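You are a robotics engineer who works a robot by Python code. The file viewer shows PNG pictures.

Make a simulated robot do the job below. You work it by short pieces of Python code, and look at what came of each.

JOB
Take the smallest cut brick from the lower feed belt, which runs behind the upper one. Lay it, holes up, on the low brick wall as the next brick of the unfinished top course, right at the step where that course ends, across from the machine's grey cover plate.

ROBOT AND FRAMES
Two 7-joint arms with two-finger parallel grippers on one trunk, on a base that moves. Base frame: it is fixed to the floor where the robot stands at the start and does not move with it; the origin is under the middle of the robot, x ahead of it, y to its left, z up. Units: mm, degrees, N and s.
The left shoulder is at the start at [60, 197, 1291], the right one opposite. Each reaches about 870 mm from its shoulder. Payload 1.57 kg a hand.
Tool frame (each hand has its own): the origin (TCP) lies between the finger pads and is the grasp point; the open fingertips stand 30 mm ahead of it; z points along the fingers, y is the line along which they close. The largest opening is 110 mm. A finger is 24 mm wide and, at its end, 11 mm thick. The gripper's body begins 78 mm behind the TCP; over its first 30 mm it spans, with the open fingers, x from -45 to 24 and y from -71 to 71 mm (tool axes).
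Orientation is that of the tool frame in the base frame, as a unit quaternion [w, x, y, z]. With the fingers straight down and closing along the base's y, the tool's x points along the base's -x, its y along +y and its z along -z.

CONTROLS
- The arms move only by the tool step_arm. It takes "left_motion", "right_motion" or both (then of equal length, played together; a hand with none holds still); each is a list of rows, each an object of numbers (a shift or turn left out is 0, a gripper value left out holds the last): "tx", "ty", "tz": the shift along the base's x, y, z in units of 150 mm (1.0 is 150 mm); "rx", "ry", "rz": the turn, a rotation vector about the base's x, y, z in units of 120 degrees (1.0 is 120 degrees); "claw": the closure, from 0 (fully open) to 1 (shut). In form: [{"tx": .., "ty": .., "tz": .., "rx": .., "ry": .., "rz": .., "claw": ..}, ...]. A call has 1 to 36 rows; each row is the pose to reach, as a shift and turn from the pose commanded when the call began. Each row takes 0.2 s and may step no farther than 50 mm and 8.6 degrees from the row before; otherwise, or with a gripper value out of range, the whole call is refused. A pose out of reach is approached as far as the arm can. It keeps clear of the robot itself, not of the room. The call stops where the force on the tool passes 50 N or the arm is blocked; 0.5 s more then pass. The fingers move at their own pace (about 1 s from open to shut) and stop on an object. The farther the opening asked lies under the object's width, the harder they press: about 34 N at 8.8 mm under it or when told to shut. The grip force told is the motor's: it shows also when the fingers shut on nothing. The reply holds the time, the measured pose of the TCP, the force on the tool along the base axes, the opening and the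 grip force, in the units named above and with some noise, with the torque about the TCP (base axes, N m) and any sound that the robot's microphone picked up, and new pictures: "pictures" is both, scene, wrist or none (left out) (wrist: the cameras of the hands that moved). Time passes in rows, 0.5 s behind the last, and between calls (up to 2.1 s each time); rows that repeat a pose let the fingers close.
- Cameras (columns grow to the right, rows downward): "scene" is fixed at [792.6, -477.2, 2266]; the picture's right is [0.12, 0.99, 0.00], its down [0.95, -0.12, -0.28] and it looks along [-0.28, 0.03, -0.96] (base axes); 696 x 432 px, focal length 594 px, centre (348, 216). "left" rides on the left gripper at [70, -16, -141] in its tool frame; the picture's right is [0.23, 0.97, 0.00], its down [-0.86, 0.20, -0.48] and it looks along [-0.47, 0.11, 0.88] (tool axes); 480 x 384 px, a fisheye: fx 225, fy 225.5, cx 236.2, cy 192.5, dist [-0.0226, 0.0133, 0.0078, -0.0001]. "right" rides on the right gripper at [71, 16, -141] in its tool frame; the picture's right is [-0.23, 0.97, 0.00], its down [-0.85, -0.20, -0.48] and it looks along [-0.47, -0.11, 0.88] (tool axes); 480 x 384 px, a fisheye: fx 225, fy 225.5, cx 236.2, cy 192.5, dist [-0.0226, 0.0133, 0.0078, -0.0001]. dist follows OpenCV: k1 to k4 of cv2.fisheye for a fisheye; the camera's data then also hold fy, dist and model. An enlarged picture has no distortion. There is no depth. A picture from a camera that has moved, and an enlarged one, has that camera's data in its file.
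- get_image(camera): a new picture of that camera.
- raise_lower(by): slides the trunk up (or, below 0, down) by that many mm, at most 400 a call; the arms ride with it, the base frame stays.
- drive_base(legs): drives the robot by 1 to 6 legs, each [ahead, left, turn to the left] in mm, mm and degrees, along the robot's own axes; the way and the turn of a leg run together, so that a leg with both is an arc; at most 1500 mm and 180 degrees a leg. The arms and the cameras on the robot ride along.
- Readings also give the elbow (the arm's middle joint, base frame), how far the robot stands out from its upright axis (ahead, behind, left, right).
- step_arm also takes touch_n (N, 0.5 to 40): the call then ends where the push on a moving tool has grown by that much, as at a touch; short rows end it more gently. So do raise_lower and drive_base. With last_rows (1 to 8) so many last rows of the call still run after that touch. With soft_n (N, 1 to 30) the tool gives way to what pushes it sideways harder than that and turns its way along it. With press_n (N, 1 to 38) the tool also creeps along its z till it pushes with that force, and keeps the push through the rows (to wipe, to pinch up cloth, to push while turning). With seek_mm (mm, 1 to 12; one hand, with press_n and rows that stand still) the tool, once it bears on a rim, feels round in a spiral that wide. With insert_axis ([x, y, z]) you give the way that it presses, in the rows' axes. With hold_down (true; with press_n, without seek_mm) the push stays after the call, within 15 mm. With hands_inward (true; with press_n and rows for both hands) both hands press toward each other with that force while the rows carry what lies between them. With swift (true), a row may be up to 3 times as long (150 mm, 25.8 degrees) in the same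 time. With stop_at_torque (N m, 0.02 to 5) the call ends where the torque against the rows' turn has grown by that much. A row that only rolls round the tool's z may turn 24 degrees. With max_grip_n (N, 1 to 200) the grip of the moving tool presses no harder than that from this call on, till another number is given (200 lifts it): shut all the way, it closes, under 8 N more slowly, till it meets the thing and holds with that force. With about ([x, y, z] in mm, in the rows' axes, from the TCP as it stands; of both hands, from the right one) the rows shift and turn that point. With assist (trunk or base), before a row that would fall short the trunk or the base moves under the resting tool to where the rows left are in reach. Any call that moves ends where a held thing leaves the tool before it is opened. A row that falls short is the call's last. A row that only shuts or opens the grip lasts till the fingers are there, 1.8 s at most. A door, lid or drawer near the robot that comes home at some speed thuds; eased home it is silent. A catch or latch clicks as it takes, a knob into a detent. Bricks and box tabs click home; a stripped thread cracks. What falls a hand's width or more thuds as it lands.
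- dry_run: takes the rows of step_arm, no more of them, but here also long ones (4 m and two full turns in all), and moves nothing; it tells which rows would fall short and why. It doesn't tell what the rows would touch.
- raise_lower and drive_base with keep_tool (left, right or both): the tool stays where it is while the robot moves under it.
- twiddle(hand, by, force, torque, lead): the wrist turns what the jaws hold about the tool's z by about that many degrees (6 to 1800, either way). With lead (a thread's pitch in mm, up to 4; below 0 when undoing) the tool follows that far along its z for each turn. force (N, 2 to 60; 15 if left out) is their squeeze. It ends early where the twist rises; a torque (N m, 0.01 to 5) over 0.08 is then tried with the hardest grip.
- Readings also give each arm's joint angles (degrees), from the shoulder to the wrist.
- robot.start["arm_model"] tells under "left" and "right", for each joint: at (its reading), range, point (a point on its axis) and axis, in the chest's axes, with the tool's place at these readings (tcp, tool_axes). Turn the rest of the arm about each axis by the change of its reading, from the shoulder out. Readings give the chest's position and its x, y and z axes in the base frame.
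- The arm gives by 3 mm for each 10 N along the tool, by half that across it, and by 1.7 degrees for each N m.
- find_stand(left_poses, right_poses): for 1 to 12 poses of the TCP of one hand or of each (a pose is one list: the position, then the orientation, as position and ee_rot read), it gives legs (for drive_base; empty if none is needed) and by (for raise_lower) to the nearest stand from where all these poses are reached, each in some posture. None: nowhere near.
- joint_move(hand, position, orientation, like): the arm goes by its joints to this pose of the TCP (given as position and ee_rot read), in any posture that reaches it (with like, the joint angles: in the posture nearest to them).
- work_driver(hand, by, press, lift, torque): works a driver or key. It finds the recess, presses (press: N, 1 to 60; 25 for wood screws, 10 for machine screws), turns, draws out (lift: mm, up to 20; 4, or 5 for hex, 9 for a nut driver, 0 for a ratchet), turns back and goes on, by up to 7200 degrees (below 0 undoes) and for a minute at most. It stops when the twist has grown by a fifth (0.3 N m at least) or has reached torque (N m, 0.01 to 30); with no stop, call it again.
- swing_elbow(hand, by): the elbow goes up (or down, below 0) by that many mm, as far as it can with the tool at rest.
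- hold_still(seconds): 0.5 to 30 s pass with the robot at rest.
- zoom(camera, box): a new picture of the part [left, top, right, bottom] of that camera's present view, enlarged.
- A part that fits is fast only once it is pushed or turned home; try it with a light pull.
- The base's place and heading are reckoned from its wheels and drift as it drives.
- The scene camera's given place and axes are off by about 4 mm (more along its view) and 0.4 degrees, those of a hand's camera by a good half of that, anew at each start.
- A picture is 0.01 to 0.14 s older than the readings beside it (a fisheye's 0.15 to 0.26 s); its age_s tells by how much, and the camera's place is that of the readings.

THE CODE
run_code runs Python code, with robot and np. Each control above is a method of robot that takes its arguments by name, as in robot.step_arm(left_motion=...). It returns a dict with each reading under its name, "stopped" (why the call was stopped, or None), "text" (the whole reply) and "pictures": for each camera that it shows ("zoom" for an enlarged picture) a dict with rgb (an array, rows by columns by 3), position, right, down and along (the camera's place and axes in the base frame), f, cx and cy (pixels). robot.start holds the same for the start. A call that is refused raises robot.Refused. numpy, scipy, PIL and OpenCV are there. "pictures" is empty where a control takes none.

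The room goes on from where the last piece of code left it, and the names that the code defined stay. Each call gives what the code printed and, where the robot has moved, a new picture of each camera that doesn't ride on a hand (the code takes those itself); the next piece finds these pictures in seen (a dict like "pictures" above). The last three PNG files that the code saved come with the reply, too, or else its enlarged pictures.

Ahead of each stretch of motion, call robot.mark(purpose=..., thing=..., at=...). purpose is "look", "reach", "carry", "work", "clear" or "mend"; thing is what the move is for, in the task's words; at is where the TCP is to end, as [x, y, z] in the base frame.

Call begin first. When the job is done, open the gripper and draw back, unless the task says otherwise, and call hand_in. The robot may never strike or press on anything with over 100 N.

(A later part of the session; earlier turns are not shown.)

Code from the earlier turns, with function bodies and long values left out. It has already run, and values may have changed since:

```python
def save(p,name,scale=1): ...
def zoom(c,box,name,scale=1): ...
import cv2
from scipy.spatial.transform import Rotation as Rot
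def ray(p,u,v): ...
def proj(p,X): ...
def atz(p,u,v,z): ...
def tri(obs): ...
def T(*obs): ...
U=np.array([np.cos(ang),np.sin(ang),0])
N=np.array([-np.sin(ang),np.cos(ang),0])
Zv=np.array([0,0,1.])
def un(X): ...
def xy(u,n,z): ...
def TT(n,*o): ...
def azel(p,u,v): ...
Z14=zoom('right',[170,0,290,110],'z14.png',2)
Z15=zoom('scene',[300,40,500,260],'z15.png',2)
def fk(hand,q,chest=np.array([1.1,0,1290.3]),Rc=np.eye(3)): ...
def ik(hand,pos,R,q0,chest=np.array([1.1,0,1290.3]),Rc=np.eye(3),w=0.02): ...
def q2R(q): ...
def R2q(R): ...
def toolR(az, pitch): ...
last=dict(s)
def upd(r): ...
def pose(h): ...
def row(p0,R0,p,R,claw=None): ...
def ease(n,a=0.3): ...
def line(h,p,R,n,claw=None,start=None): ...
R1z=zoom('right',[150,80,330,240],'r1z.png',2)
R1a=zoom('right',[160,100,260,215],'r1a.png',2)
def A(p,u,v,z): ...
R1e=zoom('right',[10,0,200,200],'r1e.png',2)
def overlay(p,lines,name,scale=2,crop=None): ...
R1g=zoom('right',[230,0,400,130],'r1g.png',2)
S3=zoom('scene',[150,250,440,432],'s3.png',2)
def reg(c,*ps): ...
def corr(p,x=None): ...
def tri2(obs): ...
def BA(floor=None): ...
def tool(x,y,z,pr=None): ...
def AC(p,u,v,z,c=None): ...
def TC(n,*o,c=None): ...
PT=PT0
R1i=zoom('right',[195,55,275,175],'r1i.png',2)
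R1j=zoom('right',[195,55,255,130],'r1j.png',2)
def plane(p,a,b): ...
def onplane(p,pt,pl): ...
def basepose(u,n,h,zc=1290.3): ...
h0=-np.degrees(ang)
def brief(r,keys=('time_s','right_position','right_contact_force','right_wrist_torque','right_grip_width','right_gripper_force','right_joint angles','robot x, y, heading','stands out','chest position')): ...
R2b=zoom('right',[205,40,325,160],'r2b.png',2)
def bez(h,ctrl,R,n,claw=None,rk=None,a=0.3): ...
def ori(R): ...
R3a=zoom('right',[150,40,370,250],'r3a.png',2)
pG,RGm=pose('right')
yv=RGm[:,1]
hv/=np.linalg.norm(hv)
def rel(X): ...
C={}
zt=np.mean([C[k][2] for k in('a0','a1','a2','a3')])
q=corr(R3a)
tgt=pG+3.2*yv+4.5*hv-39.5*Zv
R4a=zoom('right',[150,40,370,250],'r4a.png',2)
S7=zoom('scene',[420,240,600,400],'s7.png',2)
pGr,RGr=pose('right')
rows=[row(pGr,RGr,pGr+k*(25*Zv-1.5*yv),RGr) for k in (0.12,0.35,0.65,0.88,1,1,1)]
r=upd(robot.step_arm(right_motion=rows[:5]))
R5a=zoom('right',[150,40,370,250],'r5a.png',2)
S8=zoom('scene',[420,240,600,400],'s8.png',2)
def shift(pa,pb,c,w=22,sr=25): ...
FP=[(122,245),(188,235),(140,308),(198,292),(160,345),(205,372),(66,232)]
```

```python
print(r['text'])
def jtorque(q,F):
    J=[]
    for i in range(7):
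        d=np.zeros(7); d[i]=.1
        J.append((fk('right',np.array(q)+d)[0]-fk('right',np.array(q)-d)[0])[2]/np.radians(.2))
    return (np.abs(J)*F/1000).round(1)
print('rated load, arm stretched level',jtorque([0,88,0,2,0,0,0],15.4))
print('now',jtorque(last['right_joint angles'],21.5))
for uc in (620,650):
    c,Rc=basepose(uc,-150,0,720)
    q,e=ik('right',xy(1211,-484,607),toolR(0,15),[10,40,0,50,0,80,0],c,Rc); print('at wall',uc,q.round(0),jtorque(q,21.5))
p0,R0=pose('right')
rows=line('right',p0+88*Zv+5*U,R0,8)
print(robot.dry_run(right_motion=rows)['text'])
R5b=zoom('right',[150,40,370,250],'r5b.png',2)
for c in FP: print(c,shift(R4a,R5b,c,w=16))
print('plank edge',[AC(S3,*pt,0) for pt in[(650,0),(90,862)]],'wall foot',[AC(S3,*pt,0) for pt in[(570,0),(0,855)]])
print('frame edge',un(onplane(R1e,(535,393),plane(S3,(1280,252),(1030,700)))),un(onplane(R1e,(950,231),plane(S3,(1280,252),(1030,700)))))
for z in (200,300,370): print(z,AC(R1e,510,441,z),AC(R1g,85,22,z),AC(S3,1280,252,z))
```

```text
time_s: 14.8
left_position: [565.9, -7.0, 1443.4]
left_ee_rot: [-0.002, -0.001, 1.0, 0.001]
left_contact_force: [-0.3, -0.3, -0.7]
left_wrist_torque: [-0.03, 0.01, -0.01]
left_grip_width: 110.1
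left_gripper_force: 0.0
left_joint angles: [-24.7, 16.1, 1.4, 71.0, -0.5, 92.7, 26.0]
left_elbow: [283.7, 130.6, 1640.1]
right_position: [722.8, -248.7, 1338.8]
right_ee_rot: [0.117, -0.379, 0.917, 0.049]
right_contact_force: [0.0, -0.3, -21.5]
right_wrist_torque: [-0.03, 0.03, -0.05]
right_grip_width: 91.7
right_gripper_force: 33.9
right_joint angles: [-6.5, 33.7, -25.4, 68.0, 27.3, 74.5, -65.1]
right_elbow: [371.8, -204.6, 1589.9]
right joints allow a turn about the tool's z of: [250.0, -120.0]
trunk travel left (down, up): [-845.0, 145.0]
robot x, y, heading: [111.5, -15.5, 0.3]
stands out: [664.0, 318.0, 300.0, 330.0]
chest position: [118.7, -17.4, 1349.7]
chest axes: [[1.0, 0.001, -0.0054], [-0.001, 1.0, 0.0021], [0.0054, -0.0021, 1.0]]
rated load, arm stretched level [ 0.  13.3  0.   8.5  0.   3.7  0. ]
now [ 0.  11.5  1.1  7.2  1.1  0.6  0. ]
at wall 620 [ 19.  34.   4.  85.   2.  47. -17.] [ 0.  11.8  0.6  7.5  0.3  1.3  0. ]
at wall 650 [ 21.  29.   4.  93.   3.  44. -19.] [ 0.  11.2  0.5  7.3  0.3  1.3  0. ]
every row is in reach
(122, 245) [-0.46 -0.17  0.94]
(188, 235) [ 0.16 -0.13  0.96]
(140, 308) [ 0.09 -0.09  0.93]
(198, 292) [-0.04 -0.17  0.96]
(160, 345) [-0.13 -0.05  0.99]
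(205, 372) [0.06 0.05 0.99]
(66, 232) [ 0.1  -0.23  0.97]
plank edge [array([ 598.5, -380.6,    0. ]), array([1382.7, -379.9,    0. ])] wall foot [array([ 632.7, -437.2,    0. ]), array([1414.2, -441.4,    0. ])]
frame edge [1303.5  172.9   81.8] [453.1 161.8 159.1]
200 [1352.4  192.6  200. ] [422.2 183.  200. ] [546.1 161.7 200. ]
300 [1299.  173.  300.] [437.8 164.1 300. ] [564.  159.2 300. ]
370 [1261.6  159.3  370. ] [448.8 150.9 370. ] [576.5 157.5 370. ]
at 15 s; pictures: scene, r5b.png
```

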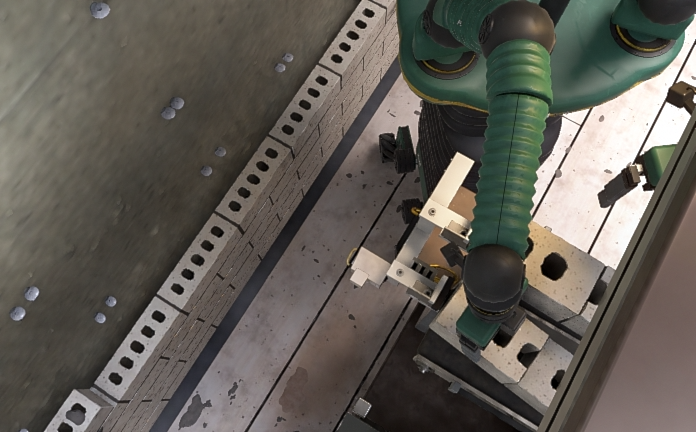

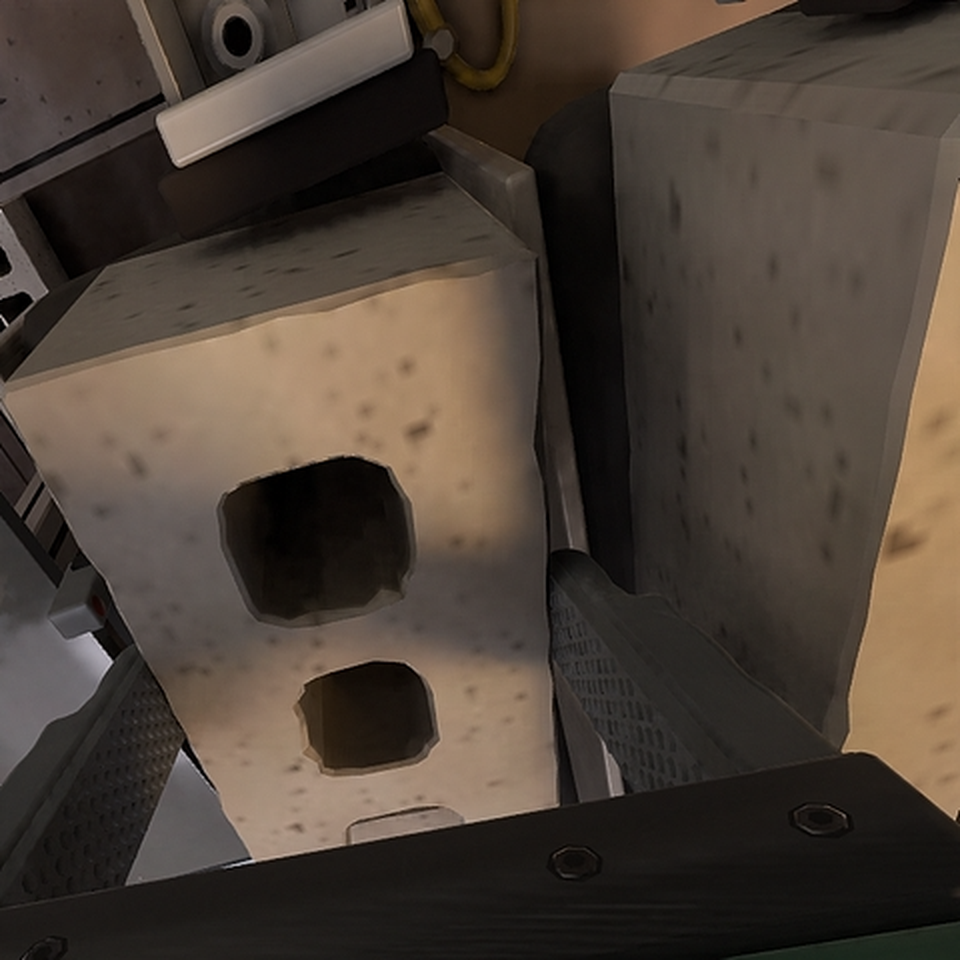

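```python
robot.mark(purpose='carry',thing='smallest cut brick',at=(p0+88*Zv+5*U).round(0).tolist())
r=upd(robot.step_arm(right_motion=rows)); brief(r); print(ori(pose('right')[1]))
def slip(name='slip.png'):
    p=zoom('right',[150,40,370,250],name,2); reg('right',p)
    print('slip',[shift(R4a,p,c,w=16).tolist() for c in FP]); return p
R6a=slip()
```

```text
stopped: None {'time_s': 17.3, 'right_position': [726.5, -251.7, 1425.9], 'right_contact_force': [-0.3, 0.0, -21.4], 'right_wrist_torque': [-0.06, 0.03, 0.01], 'right_grip_width': 91.7, 'right_gripper_force': 33.6, 'right_joint angles': [-2.0, 36.6, -24.5, 46.0, 27.2, 92.0, -59.3], 'robot x, y, heading': [111.5, -15.6, 0.3], 'stands out': [668.0, 318.0, 300.0, 331.0], 'chest position': [118.9, -17.5, 1349.7]}
 R [ 726.7  251.  1425.9] Relbow [ 439.7   62.  1580.2] L [ 449.5  344.2 1443.1] Lelbow [ 142.4  278.  1640.1] base [97.3 56.6  0. ] 38.46
[83.1  14.51  0.22]
slip [[-0.43, -0.09, 0.87], [0.2, -0.18, 0.94], [0.14, -0.13, 0.91], [-0.05, -0.23, 0.9], [-0.07, -0.01, 0.94], [0.09, 0.03, 0.97], [0.15, -0.24, 0.96]]
at 17 s; pictures: scene, slip.png
```

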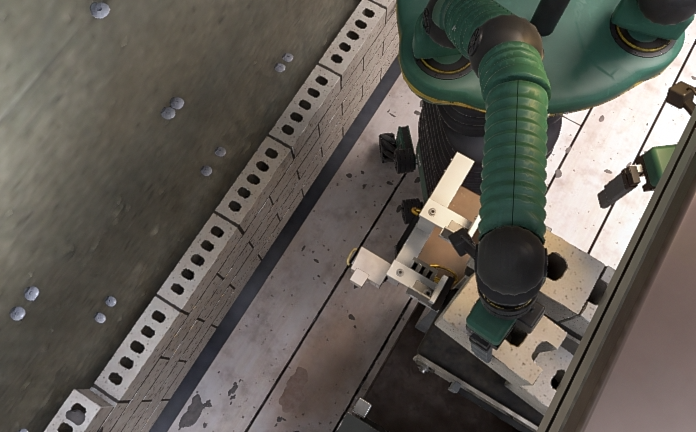

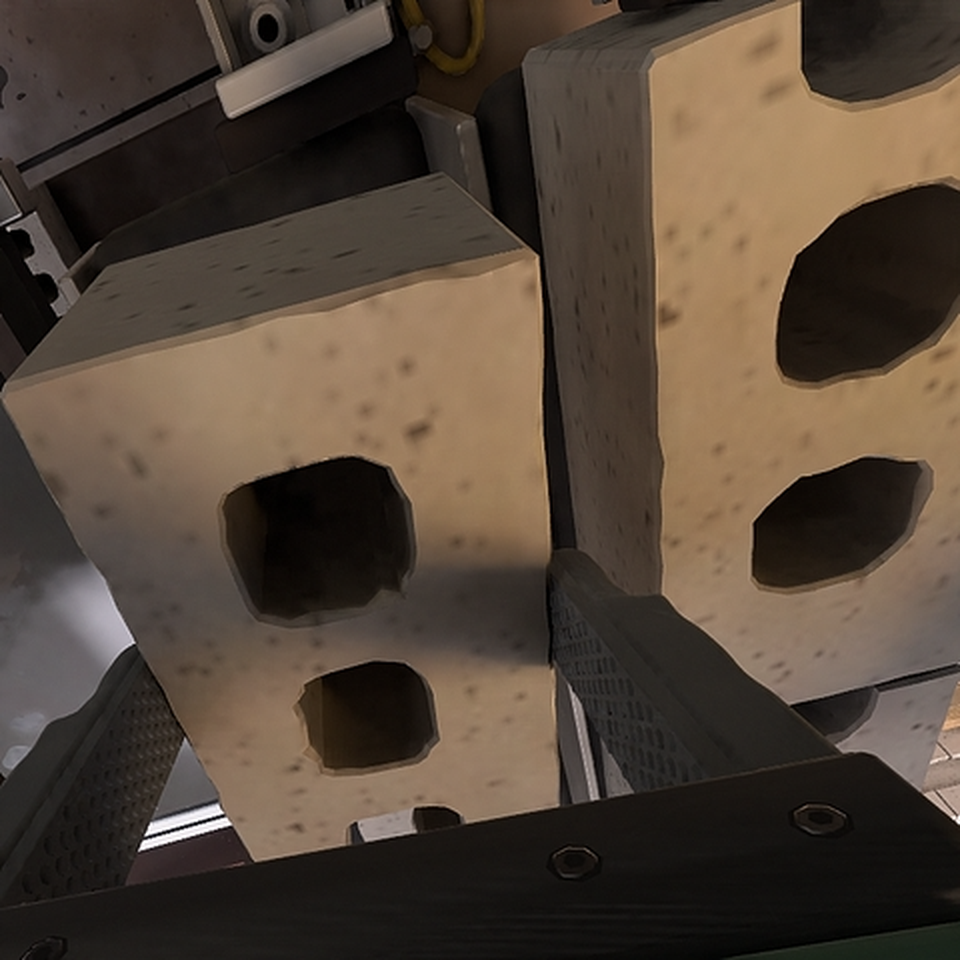

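```python
def R2(a): a=np.radians(a); return np.array([[np.cos(a),-np.sin(a)],[np.sin(a),np.cos(a)]])
def bstate():
    b=last['robot x, y, heading']; return un([b[0],b[1],0])[:2],b[2]+h0
def arcleg(c1,h1):
    c,h=bstate(); th=h1-h; k=np.sinc(np.radians(th)/2/np.pi)
    v=R2(-(h+th/2))@(np.array(c1)-c)/k; return [float(v[0]),float(v[1]),float(th)]
leg=arcleg([100,-150],0); print(leg)
c,h=bstate(); p0,R0=pose('right')
corners=[un(p0+a*hv+b*yv)[:2] for a,b in((-69,46),(86,46),(5,60),(86,-46),(-69,-46))]+[un(last['left_position'])[:2]]
loc=[R2(-h)@(x-c) for x in corners]+[np.array(x) for x in((285,237),(285,-237),(-290,-237))]
for t in np.linspace(0,1,11):
    th=leg[2]*t; ct=c+R2(h+th/2)@np.array(leg[:2])*t*np.sinc(np.radians(th)/2/np.pi)
    print(round(t,1),ct.round(0),[(ct+R2(h+th)@l).round(0).tolist() for l in loc])
```

```text
[-66.74592239597179, -199.6890949352767, -38.461809435348435]
0.0 [97. 57.] [[673.0, 188.0], [691.0, 342.0], [668.0, 263.0], [782.0, 331.0], [764.0, 177.0], [450.0, 344.0], [173.0, 419.0], [468.0, 48.0], [18.0, -309.0]]
0.1 [104.  37.] [[687.0, 129.0], [715.0, 281.0], [687.0, 204.0], [806.0, 265.0], [778.0, 112.0], [475.0, 300.0], [204.0, 394.0], [473.0, 3.0], [-0.0, -323.0]]
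0.2 [109.  16.] [[697.0, 69.0], [736.0, 219.0], [702.0, 144.0], [825.0, 197.0], [786.0, 46.0], [497.0, 254.0], [233.0, 366.0], [475.0, -42.0], [-19.0, -336.0]]
0.3 [113.  -5.] [[703.0, 9.0], [752.0, 156.0], [713.0, 84.0], [839.0, 127.0], [791.0, -20.0], [515.0, 207.0], [260.0, 336.0], [474.0, -87.0], [-38.0, -347.0]]
0.4 [115. -25.] [[705.0, -52.0], [763.0, 92.0], [720.0, 22.0], [848.0, 57.0], [790.0, -86.0], [531.0, 158.0], [284.0, 304.0], [470.0, -132.0], [-59.0, -357.0]]
0.5 [116. -46.] [[703.0, -112.0], [771.0, 27.0], [723.0, -40.0], [853.0, -13.0], [786.0, -152.0], [543.0, 109.0], [307.0, 271.0], [463.0, -176.0], [-80.0, -366.0]]
0.6 [116. -68.] [[697.0, -173.0], [774.0, -38.0], [721.0, -101.0], [853.0, -83.0], [777.0, -218.0], [552.0, 59.0], [328.0, 237.0], [453.0, -220.0], [-101.0, -373.0]]
0.7 [114. -88.] [[687.0, -232.0], [772.0, -103.0], [716.0, -163.0], [849.0, -154.0], [763.0, -283.0], [558.0, 8.0], [346.0, 201.0], [441.0, -264.0], [-123.0, -379.0]]
0.8 [ 111. -109.] [[672.0, -291.0], [767.0, -168.0], [706.0, -224.0], [840.0, -224.0], [746.0, -347.0], [560.0, -42.0], [361.0, 164.0], [425.0, -306.0], [-145.0, -383.0]]
0.9 [ 106. -130.] [[654.0, -349.0], [757.0, -232.0], [693.0, -284.0], [826.0, -293.0], [724.0, -410.0], [559.0, -93.0], [374.0, 126.0], [406.0, -347.0], [-167.0, -386.0]]
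1.0 [ 100. -150.] [[632.0, -405.0], [742.0, -296.0], [675.0, -343.0], [807.0, -361.0], [697.0, -471.0], [555.0, -144.0], [385.0, 87.0], [385.0, -387.0], [-190.0, -387.0]]
at 17 s; pictures: none, as the robot has not moved
```

```python
robot.mark(purpose='carry',thing='smallest cut brick',at=xy(714,-389,1426).round(0).tolist())
r=upd(robot.drive_base(legs=[leg])); brief(r); print(ori(pose('right')[1]))
R7a=slip()
L2=robot.get_image(camera='left')['pictures']['left']; save(L2,'l2.png',2)
R7=robot.get_image(camera='right')['pictures']['right']; save(R7,'r7.png',2)
L2w=zoom('left',[0,0,480,384],'l2w.png',2)
reg('left',L2,L2w);reg('right',R7)
```

```text
stopped: None {'time_s': 20.2, 'right_position': [312.3, -753.6, 1425.2], 'right_contact_force': [0.0, -0.3, -21.5], 'right_wrist_torque': [0.02, 0.03, -0.01], 'right_grip_width': 91.7, 'right_gripper_force': 34.1, 'right_joint angles': [-1.9, 36.4, -24.5, 46.4, 27.3, 91.8, -59.4], 'robot x, y, heading': [-16.0, -183.4, -38.3], 'stands out': [667.0, 321.0, 305.0, 334.0], 'chest position': [-13.5, -191.7, 1349.1]}
 R [ 711.2 -399.6 1425.2] Relbow [ 368.3 -361.5 1581.2] L [ 554.  -153.  1443.3] Lelbow [ 272.3   -7.9 1638.8] base [ 100.7 -154.1    0. ] -0.14
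[44.32 14.75  0.24]
slip [[-0.18, -0.07, 0.85], [-0.02, 0.05, 0.96], [0.2, -0.0, 0.89], [-0.25, -0.01, 0.7], [0.02, -0.01, 0.94], [0.01, 0.06, 0.97], [0.1, -0.27, 0.96]]
at 20 s; pictures: scene, l2.png, r7.png, l2w.png
```

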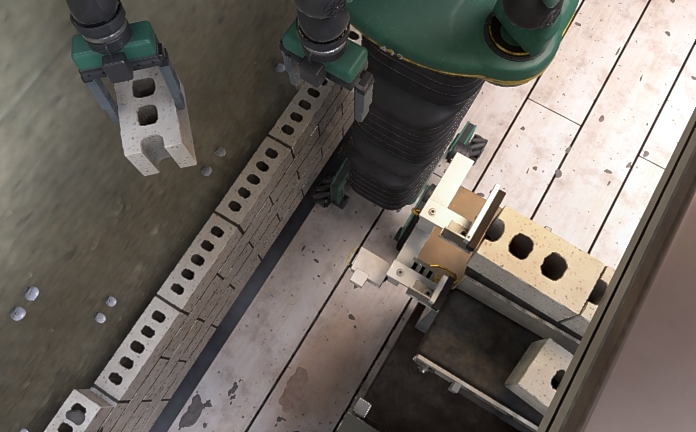

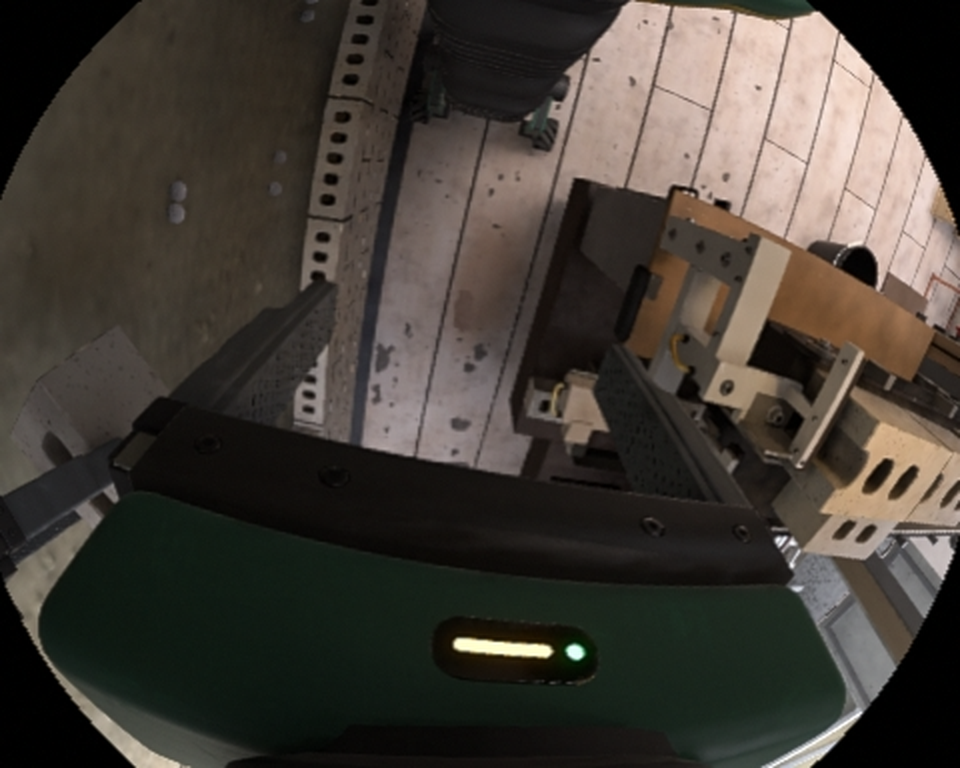

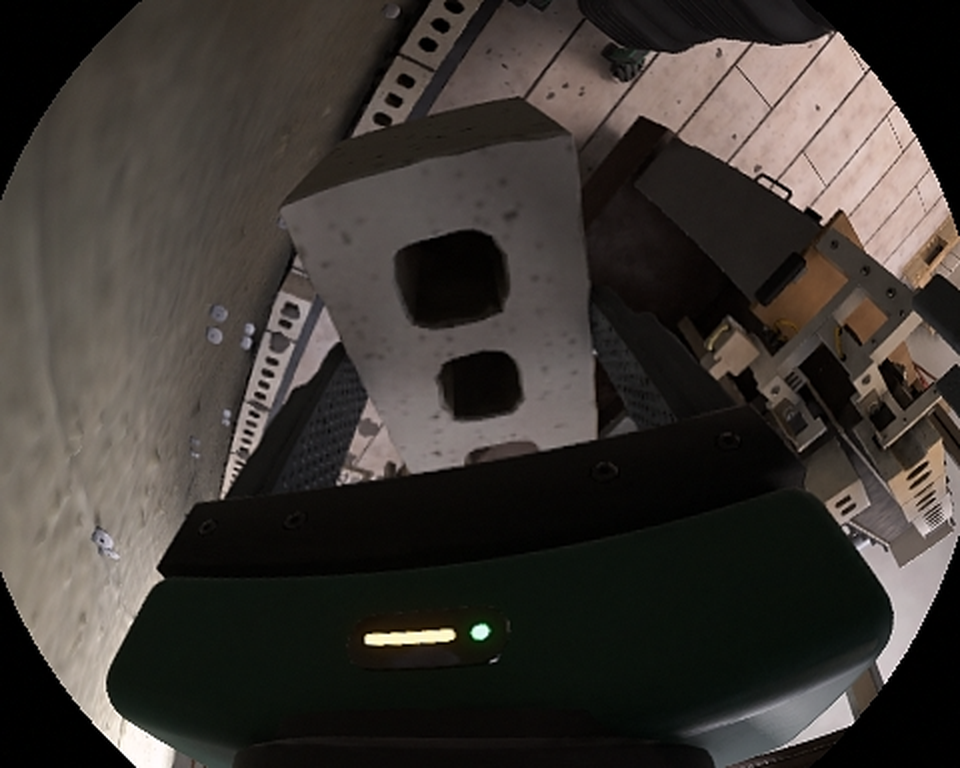

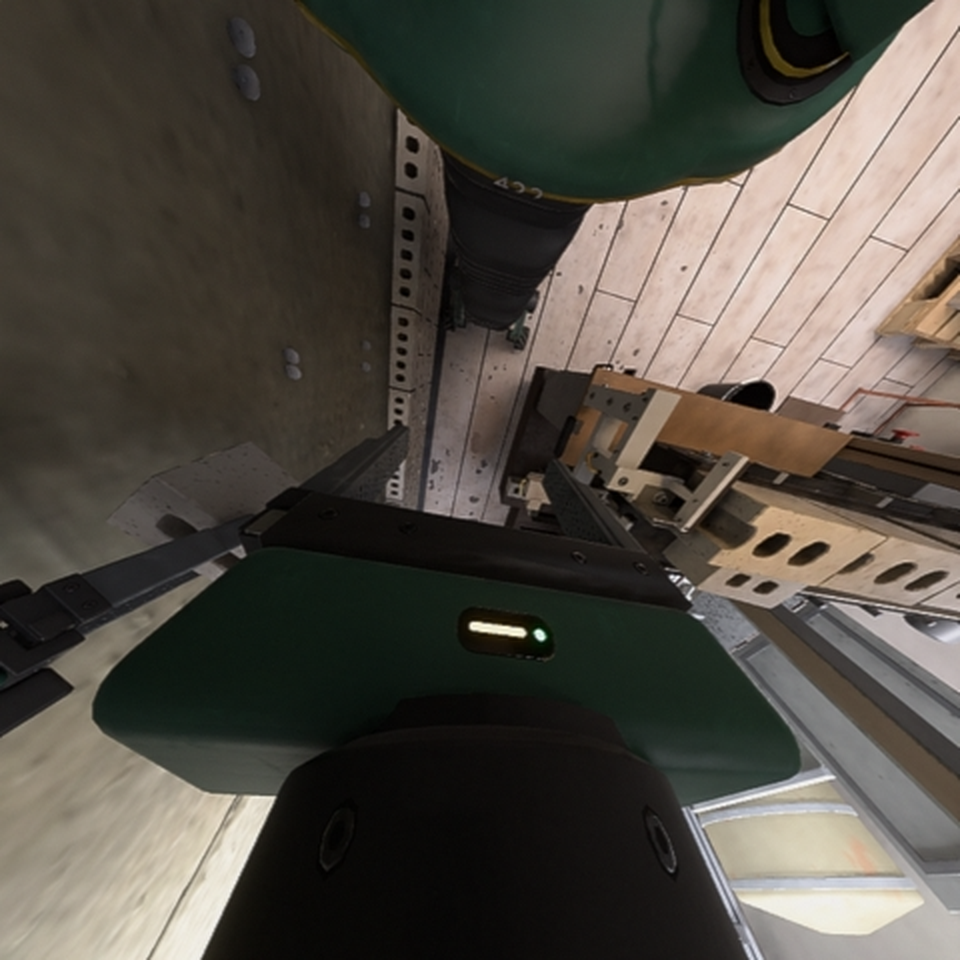

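```python
R7b=zoom('right',[390,205,480,300],'r7b.png',2)
R7c=zoom('right',[290,30,450,190],'r7c.png',2)
L2a=zoom('left',[140,40,340,230],'l2a.png',2)
reg('right',R7b,R7c);reg('left',L2a)
def bright(p,name,g=0.6):
    a=(np.asarray(p['rgb'])/255.)**g*255; save(dict(rgb=a),name,2)
bright(R7c,'r7c.png')
```

```text
at 20 s; pictures: r7b.png, l2a.png, r7c.png
```

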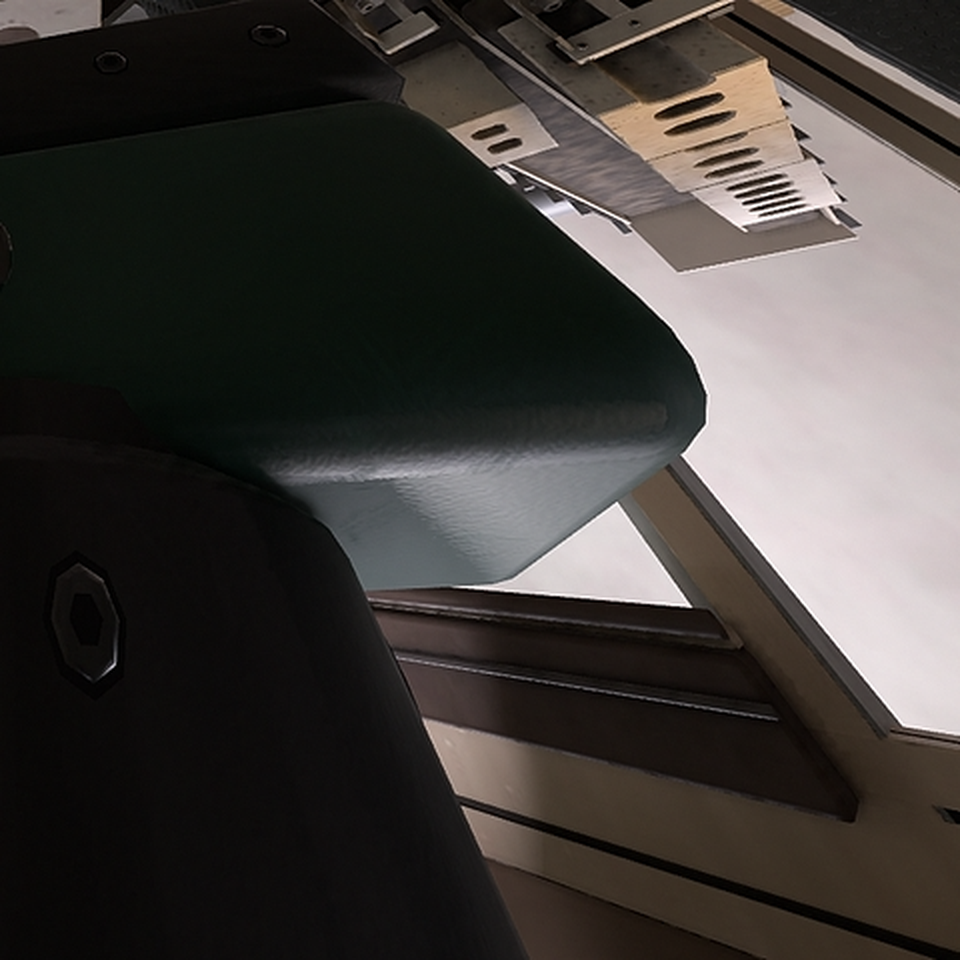

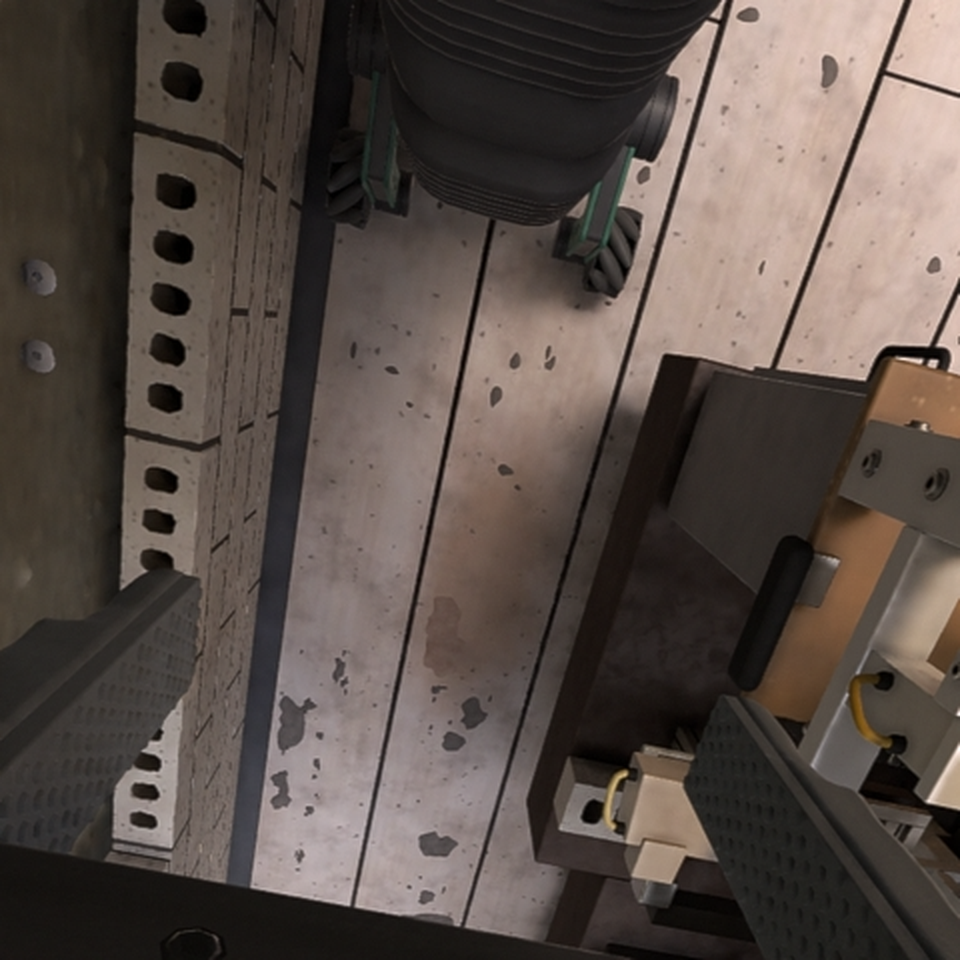

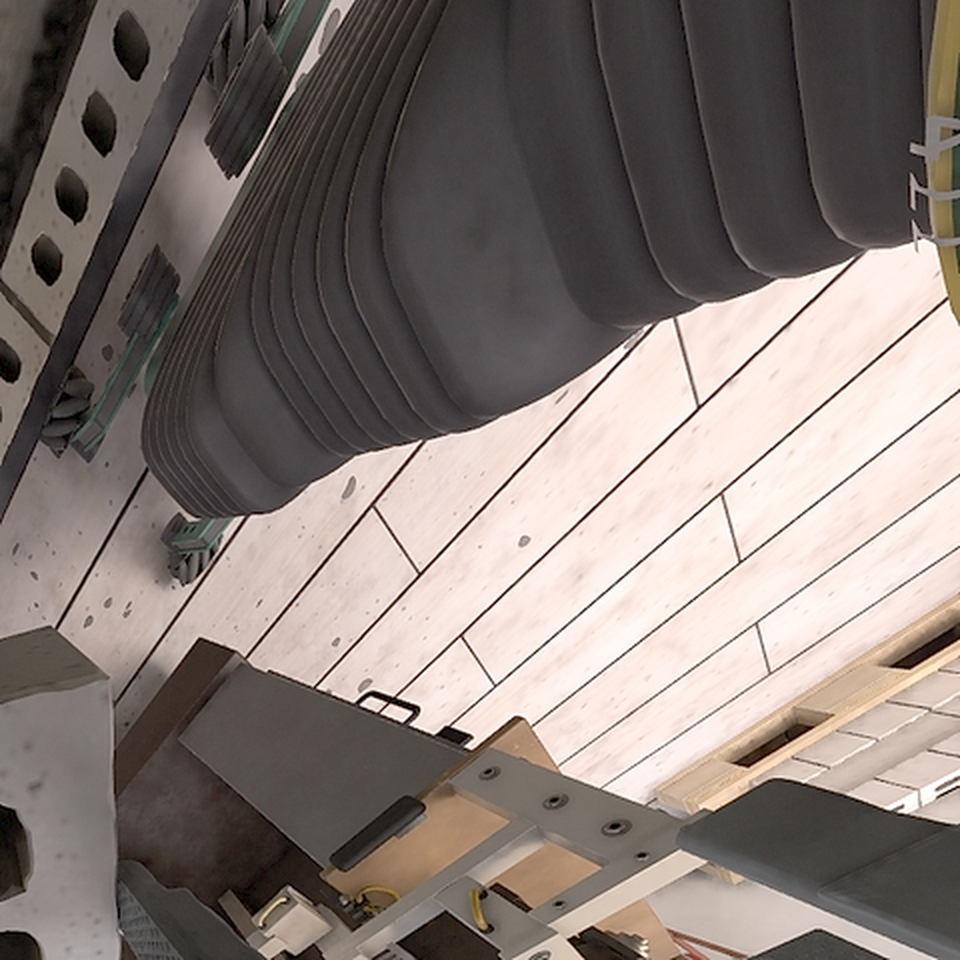

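```python
def drift(obs):
    a=np.array([AC(p,*pt,PT[n][2])[:2] for n,p,pt in obs]); b=np.array([un(PT[n])[:2] for n,p,pt in obs])
    for (n,_,_),x,y in zip(obs,a,b): print(n,y,(x-y).round(1))
    ca,cb=a.mean(0),b.mean(0); A0,B0=a-ca,b-cb
    th=np.degrees(np.arctan2((A0[:,0]*B0[:,1]-A0[:,1]*B0[:,0]).sum(),(A0*B0).sum()))
    c,h=bstate(); print('true base',(R2(th)@(c-ca)+cb).round(1),round(h+th,2),'odo',c,round(h,2))
    return th,cb-R2(th)@ca
D=drift([('f3',L2a,(515,360)),('f5',L2a,(353,350)),('f6',L2a,(392,370)),('f7',L2a,(505,469)),('f8',L2a,(517,486)),('h1',L2a,(143,820)),('h3',L2a,(147,763)),('bolt up',L2,(729,387))])
TC('cab foot near',(L2a,716,370),(R7c,245,662))
TC('cab foot far',(L2a,668,510),(R7c,178,740))
TC('frame top',(L2a,698,358),(R7c,236,652))
TC('frame bottom',(L2a,664,354),(R7c,200,638))
TC('rod end',(L2a,795,545),(R7c,414,806))
TC('rod end2',(L2a,745,680),(R7c,340,862))
TC('cable',(L2a,610,795),(R7c,268,905))
print('loose brick',AC(L2a,568,757,340),AC(L2a,552,815,340),'frame far',AC(L2a,535,860,340))
print('wheel L',AC(L2a,643,225,60),'wheel R',AC(L2a,327,200,60))
```

```text
f3 [513.1 -50.2] [ 3.4 -1.1]
f5 [ 556.2 -323.3] [ 5.3 -1.7]
f6 [ 572.9 -253.5] [ 4.4 -1.1]
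f7 [687.4 -22.5] [ 5.1 -2.5]
f8 [711.7   7.3] [ 4.8 -3.5]
h1 [1241.  -484.7] [ 3.3 -5.7]
h3 [1136.7 -483.9] [ 5.2 -4.2]
bolt up [592.   79.1] [ 1.5 -7.4]
true base [  96.5 -151.7] -0.05 odo [ 100.7 -154.1] -0.14
cab foot near [462.9 179.4 385.8] [0.8, 0.8]
cab foot far [653.3 190.  348.3] [2.5, 2.5]
frame top [455.7 159.7 358.1] [1.0, 1.0]
frame bottom [455.6 161.8 148.9] [0.0, 0.0]
rod end [ 553.7   46.2 1109.1] [1.9, 1.9]
rod end2 [ 636.1   50.6 1102.9] [1.5, 1.5]
cable [ 709.   -22.5 1148.9] [1.8, 1.8]
loose brick [1076.   161.6  340. ] [1193.4  166.2  340. ] frame far [1292.8  161.7  340. ]
wheel L [291.7  91.3  60. ] wheel R [ 365.9 -389.7   60. ]
at 20 s; pictures: none, as the robot has not moved
```

```python
S9=zoom('scene',[330,0,600,150],'s9.png',2); reg('scene',S9)
R7d=zoom('right',[335,105,425,205],'r7d.png',2); reg('right',R7d); bright(R7d,'r7d.png')
R7w=zoom('right',[0,0,480,384],'r7w.png',2); reg('right',R7w); bright(R7w,'r7w.png')
```

```text
at 20 s; pictures: s9.png, r7d.png, r7w.png
```

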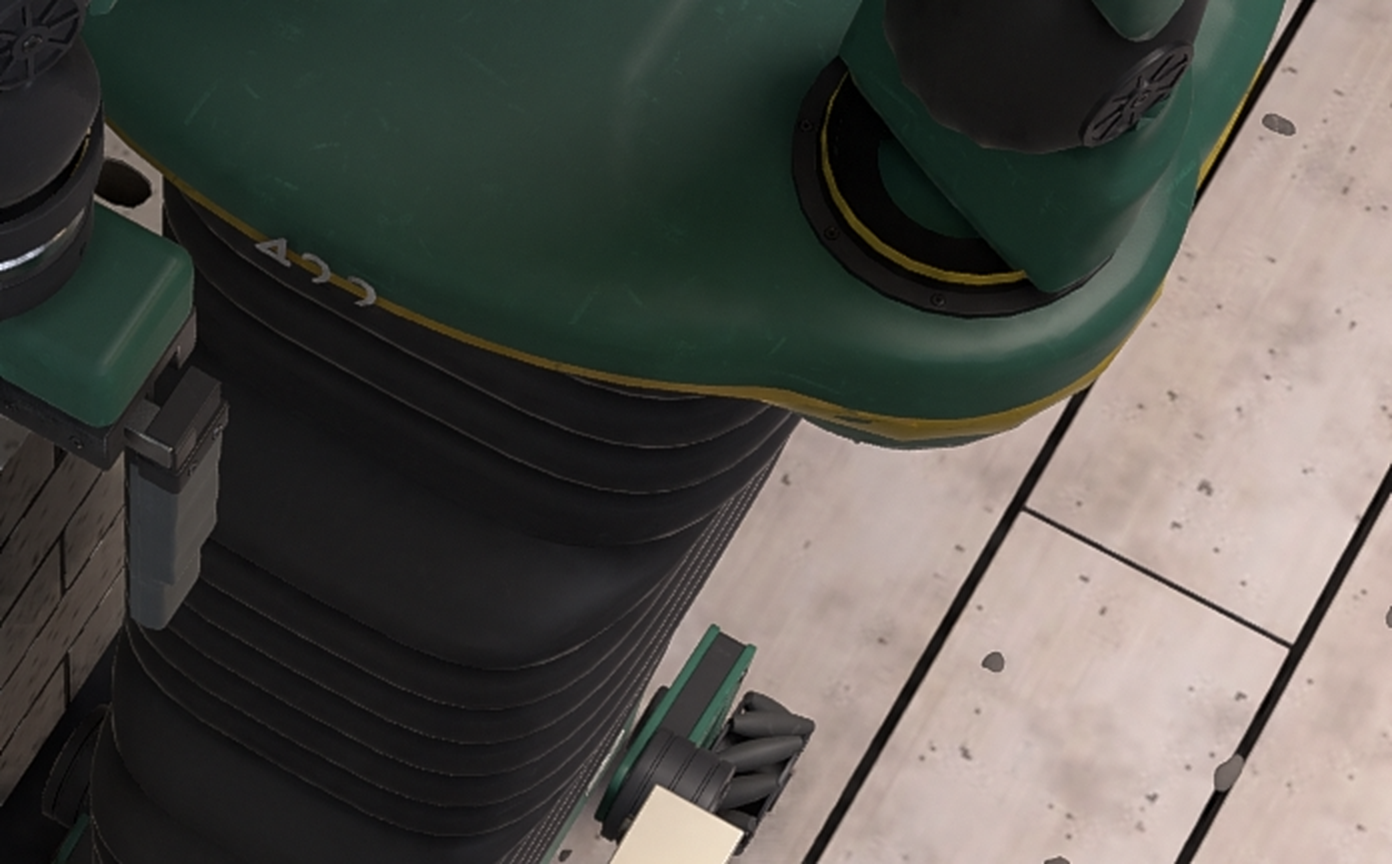

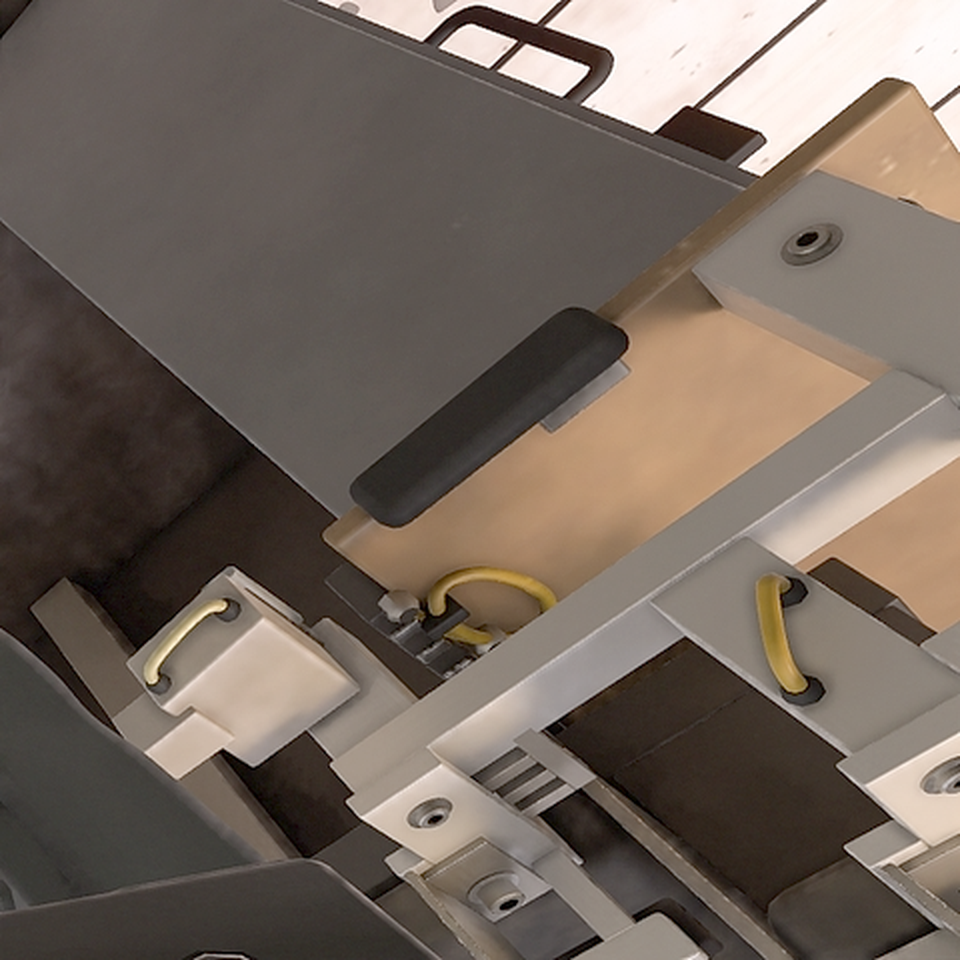

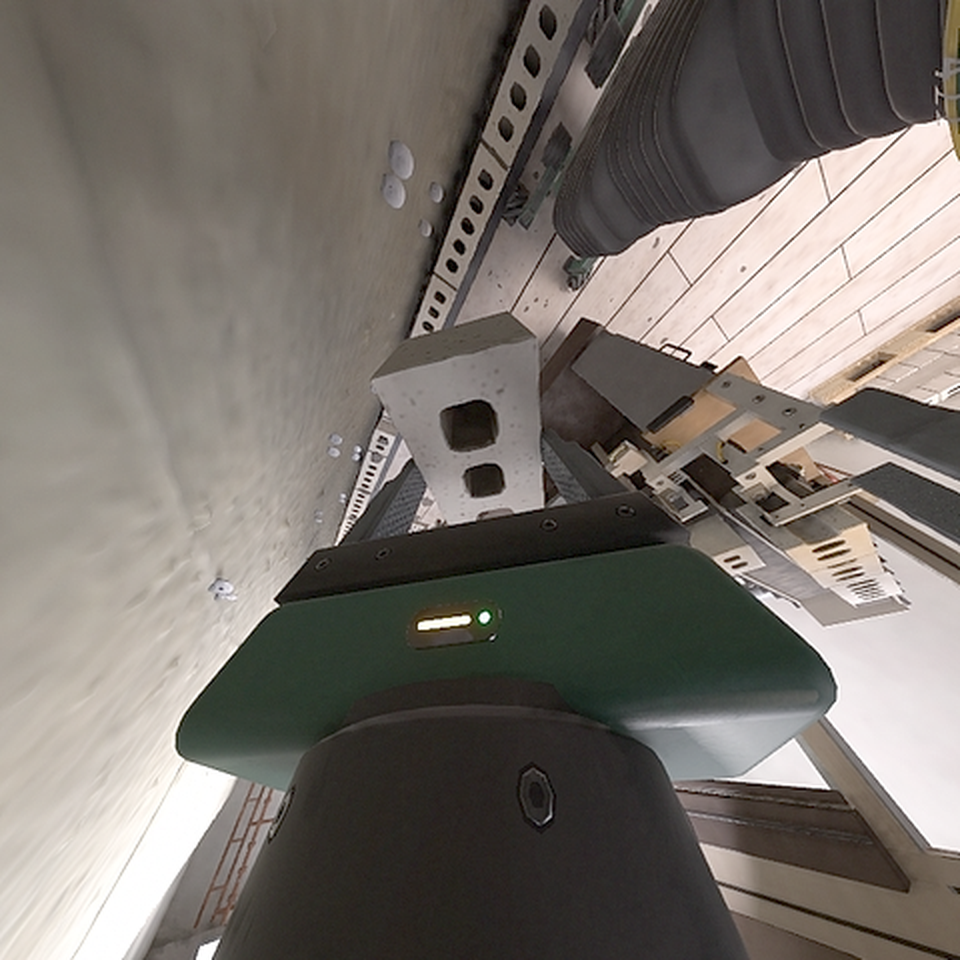

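```python
TC('label',(S9,320,270),(L2w,520,190),(R7c,935,190))
# rim of the right lobe at the start: scene + right camera
TC('rim notch R',(Z15,905,108),(Z14,750,312))
TC('rim lobe R',(Z15,800,96),(Z14,580,297))
# left lobe's lower edge, taken as lying on the lobe's cylinder
ch=np.array(last['chest position']); hh=np.radians(last['robot x, y, heading'][2])
sh=ch+Rot.from_euler('z',hh).apply([58,198,0])+xy(-4,2.4,0)
for pt in [(900,420),(900,438),(900,450),(1100,372)]:
    o,d=ray(corr(S9),pt[0]/2,pt[1]/2)
    print(pt,[(z,round(float(np.linalg.norm((o+d*(ch[2]+z-o[2])/d[2]-sh)[:2])))) for z in(-120,-140,-160,-180,-200,-220)])
def atn(p,u,v,n):
    o,d=ray(corr(p),u/2-.25,v/2-.25); return un(o+d*(n-o@N)/(d@N))
print('sensor bottom',atn(R7d,230,567,5),atn(R7d,127,663,5),'cable',atn(R7d,185,628,-22),'rod bottom',atn(R7d,570,308,40),'plate bottom',atn(R7d,885,79,60),'bracket',atn(R7d,325,618,60))
```

```text
label [ 312.5 -157.5 1204.8] [3.8, 1.9, 2.2]
rim notch R [ 240.2  -39.9 1150.7] [2.9, 2.9]
rim lobe R [ 256.5  -93.2 1138.6] [3.7, 3.7]
(900, 420) [(-120, 106), (-140, 94), (-160, 81), (-180, 69), (-200, 58), (-220, 46)]
(900, 438) [(-120, 113), (-140, 101), (-160, 89), (-180, 77), (-200, 66), (-220, 55)]
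(900, 450) [(-120, 118), (-140, 106), (-160, 94), (-180, 83), (-200, 71), (-220, 60)]
(1100, 372) [(-120, 95), (-140, 90), (-160, 86), (-180, 85), (-200, 86), (-220, 89)]
sensor bottom [ 684.6    5.  1119.3] [ 736.5    5.  1123.1] cable [ 706.5  -22.  1152.8] rod bottom [ 552.3   40.  1097.8] plate bottom [ 453.7   60.  1091.2] bracket [ 679.4   60.  1123.7]
at 20 s; pictures: none, as the robot has not moved
```

```python
robot.mark(purpose='carry',thing='smallest cut brick',at=(pose('right')[0]-612*Zv).round(0).tolist())
r=upd(robot.raise_lower(by=-400)); brief(r)
so=r['stands out']
if not r['stopped'] and so[2]<312 and r['right_contact_force'][2]<-18:
    r=upd(robot.raise_lower(by=-212)); brief(r)
R8a=slip()
L3w=zoom('left',[0,0,480,384],'l3w.png',2); reg('left',L3w); bright(L3w,'l3w.png')
R8w=zoom('right',[0,0,480,384],'r8w.png',2); reg('right',R8w); bright(R8w,'r8w.png')
S10=zoom('scene',[170,0,600,280],'s10.png',2); reg('scene',S10)
```

```text
stopped: None {'time_s': 25.4, 'right_position': [315.2, -751.2, 1027.5], 'right_contact_force': [-0.3, -0.3, -21.1], 'right_wrist_torque': [-0.05, 0.07, 0.02], 'right_grip_width': 91.7, 'right_gripper_force': 34.2, 'right_joint angles': [-2.3, 36.7, -25.6, 45.8, 28.1, 92.3, -59.6], 'robot x, y, heading': [-15.6, -183.1, -38.3], 'stands out': [666.0, 322.0, 305.0, 331.0], 'chest position': [-14.6, -187.4, 948.5]}
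 R [ 712.  -395.9 1027.5] Relbow [ 371.2 -361.3 1180.7] L [ 554.  -149.  1044.3] Lelbow [ 272.8   -8.2 1236.2] base [ 100.9 -153.6    0. ] -0.14
stopped: None {'time_s': 28.6, 'right_position': [313.7, -750.0, 816.0], 'right_contact_force': [0.5, 0.6, -21.8], 'right_wrist_torque': [-0.01, 0.05, 0.02], 'right_grip_width': 91.7, 'right_gripper_force': 33.8, 'right_joint angles': [-2.3, 37.2, -26.0, 45.3, 28.5, 92.5, -59.7], 'robot x, y, heading': [-15.6, -183.1, -38.3], 'stands out': [666.0, 322.0, 305.0, 331.0], 'chest position': [-14.7, -186.8, 738.2]}
 R [ 710.1 -395.9  816. ] Relbow [ 374.5 -361.7  965.5] L [ 553.1 -149.1  830.8] Lelbow [ 272.5  -12.  1027.8] base [ 100.9 -153.6    0. ] -0.14
slip [[-0.59, 0.05, 0.89], [0.05, -0.1, 0.95], [0.18, -0.04, 0.89], [-0.27, -0.06, 0.77], [-0.05, 0.02, 0.92], [0.04, 0.05, 0.97], [0.05, -0.22, 0.96]]
at 29 s; pictures: scene, l3w.png, r8w.png, s10.png
```

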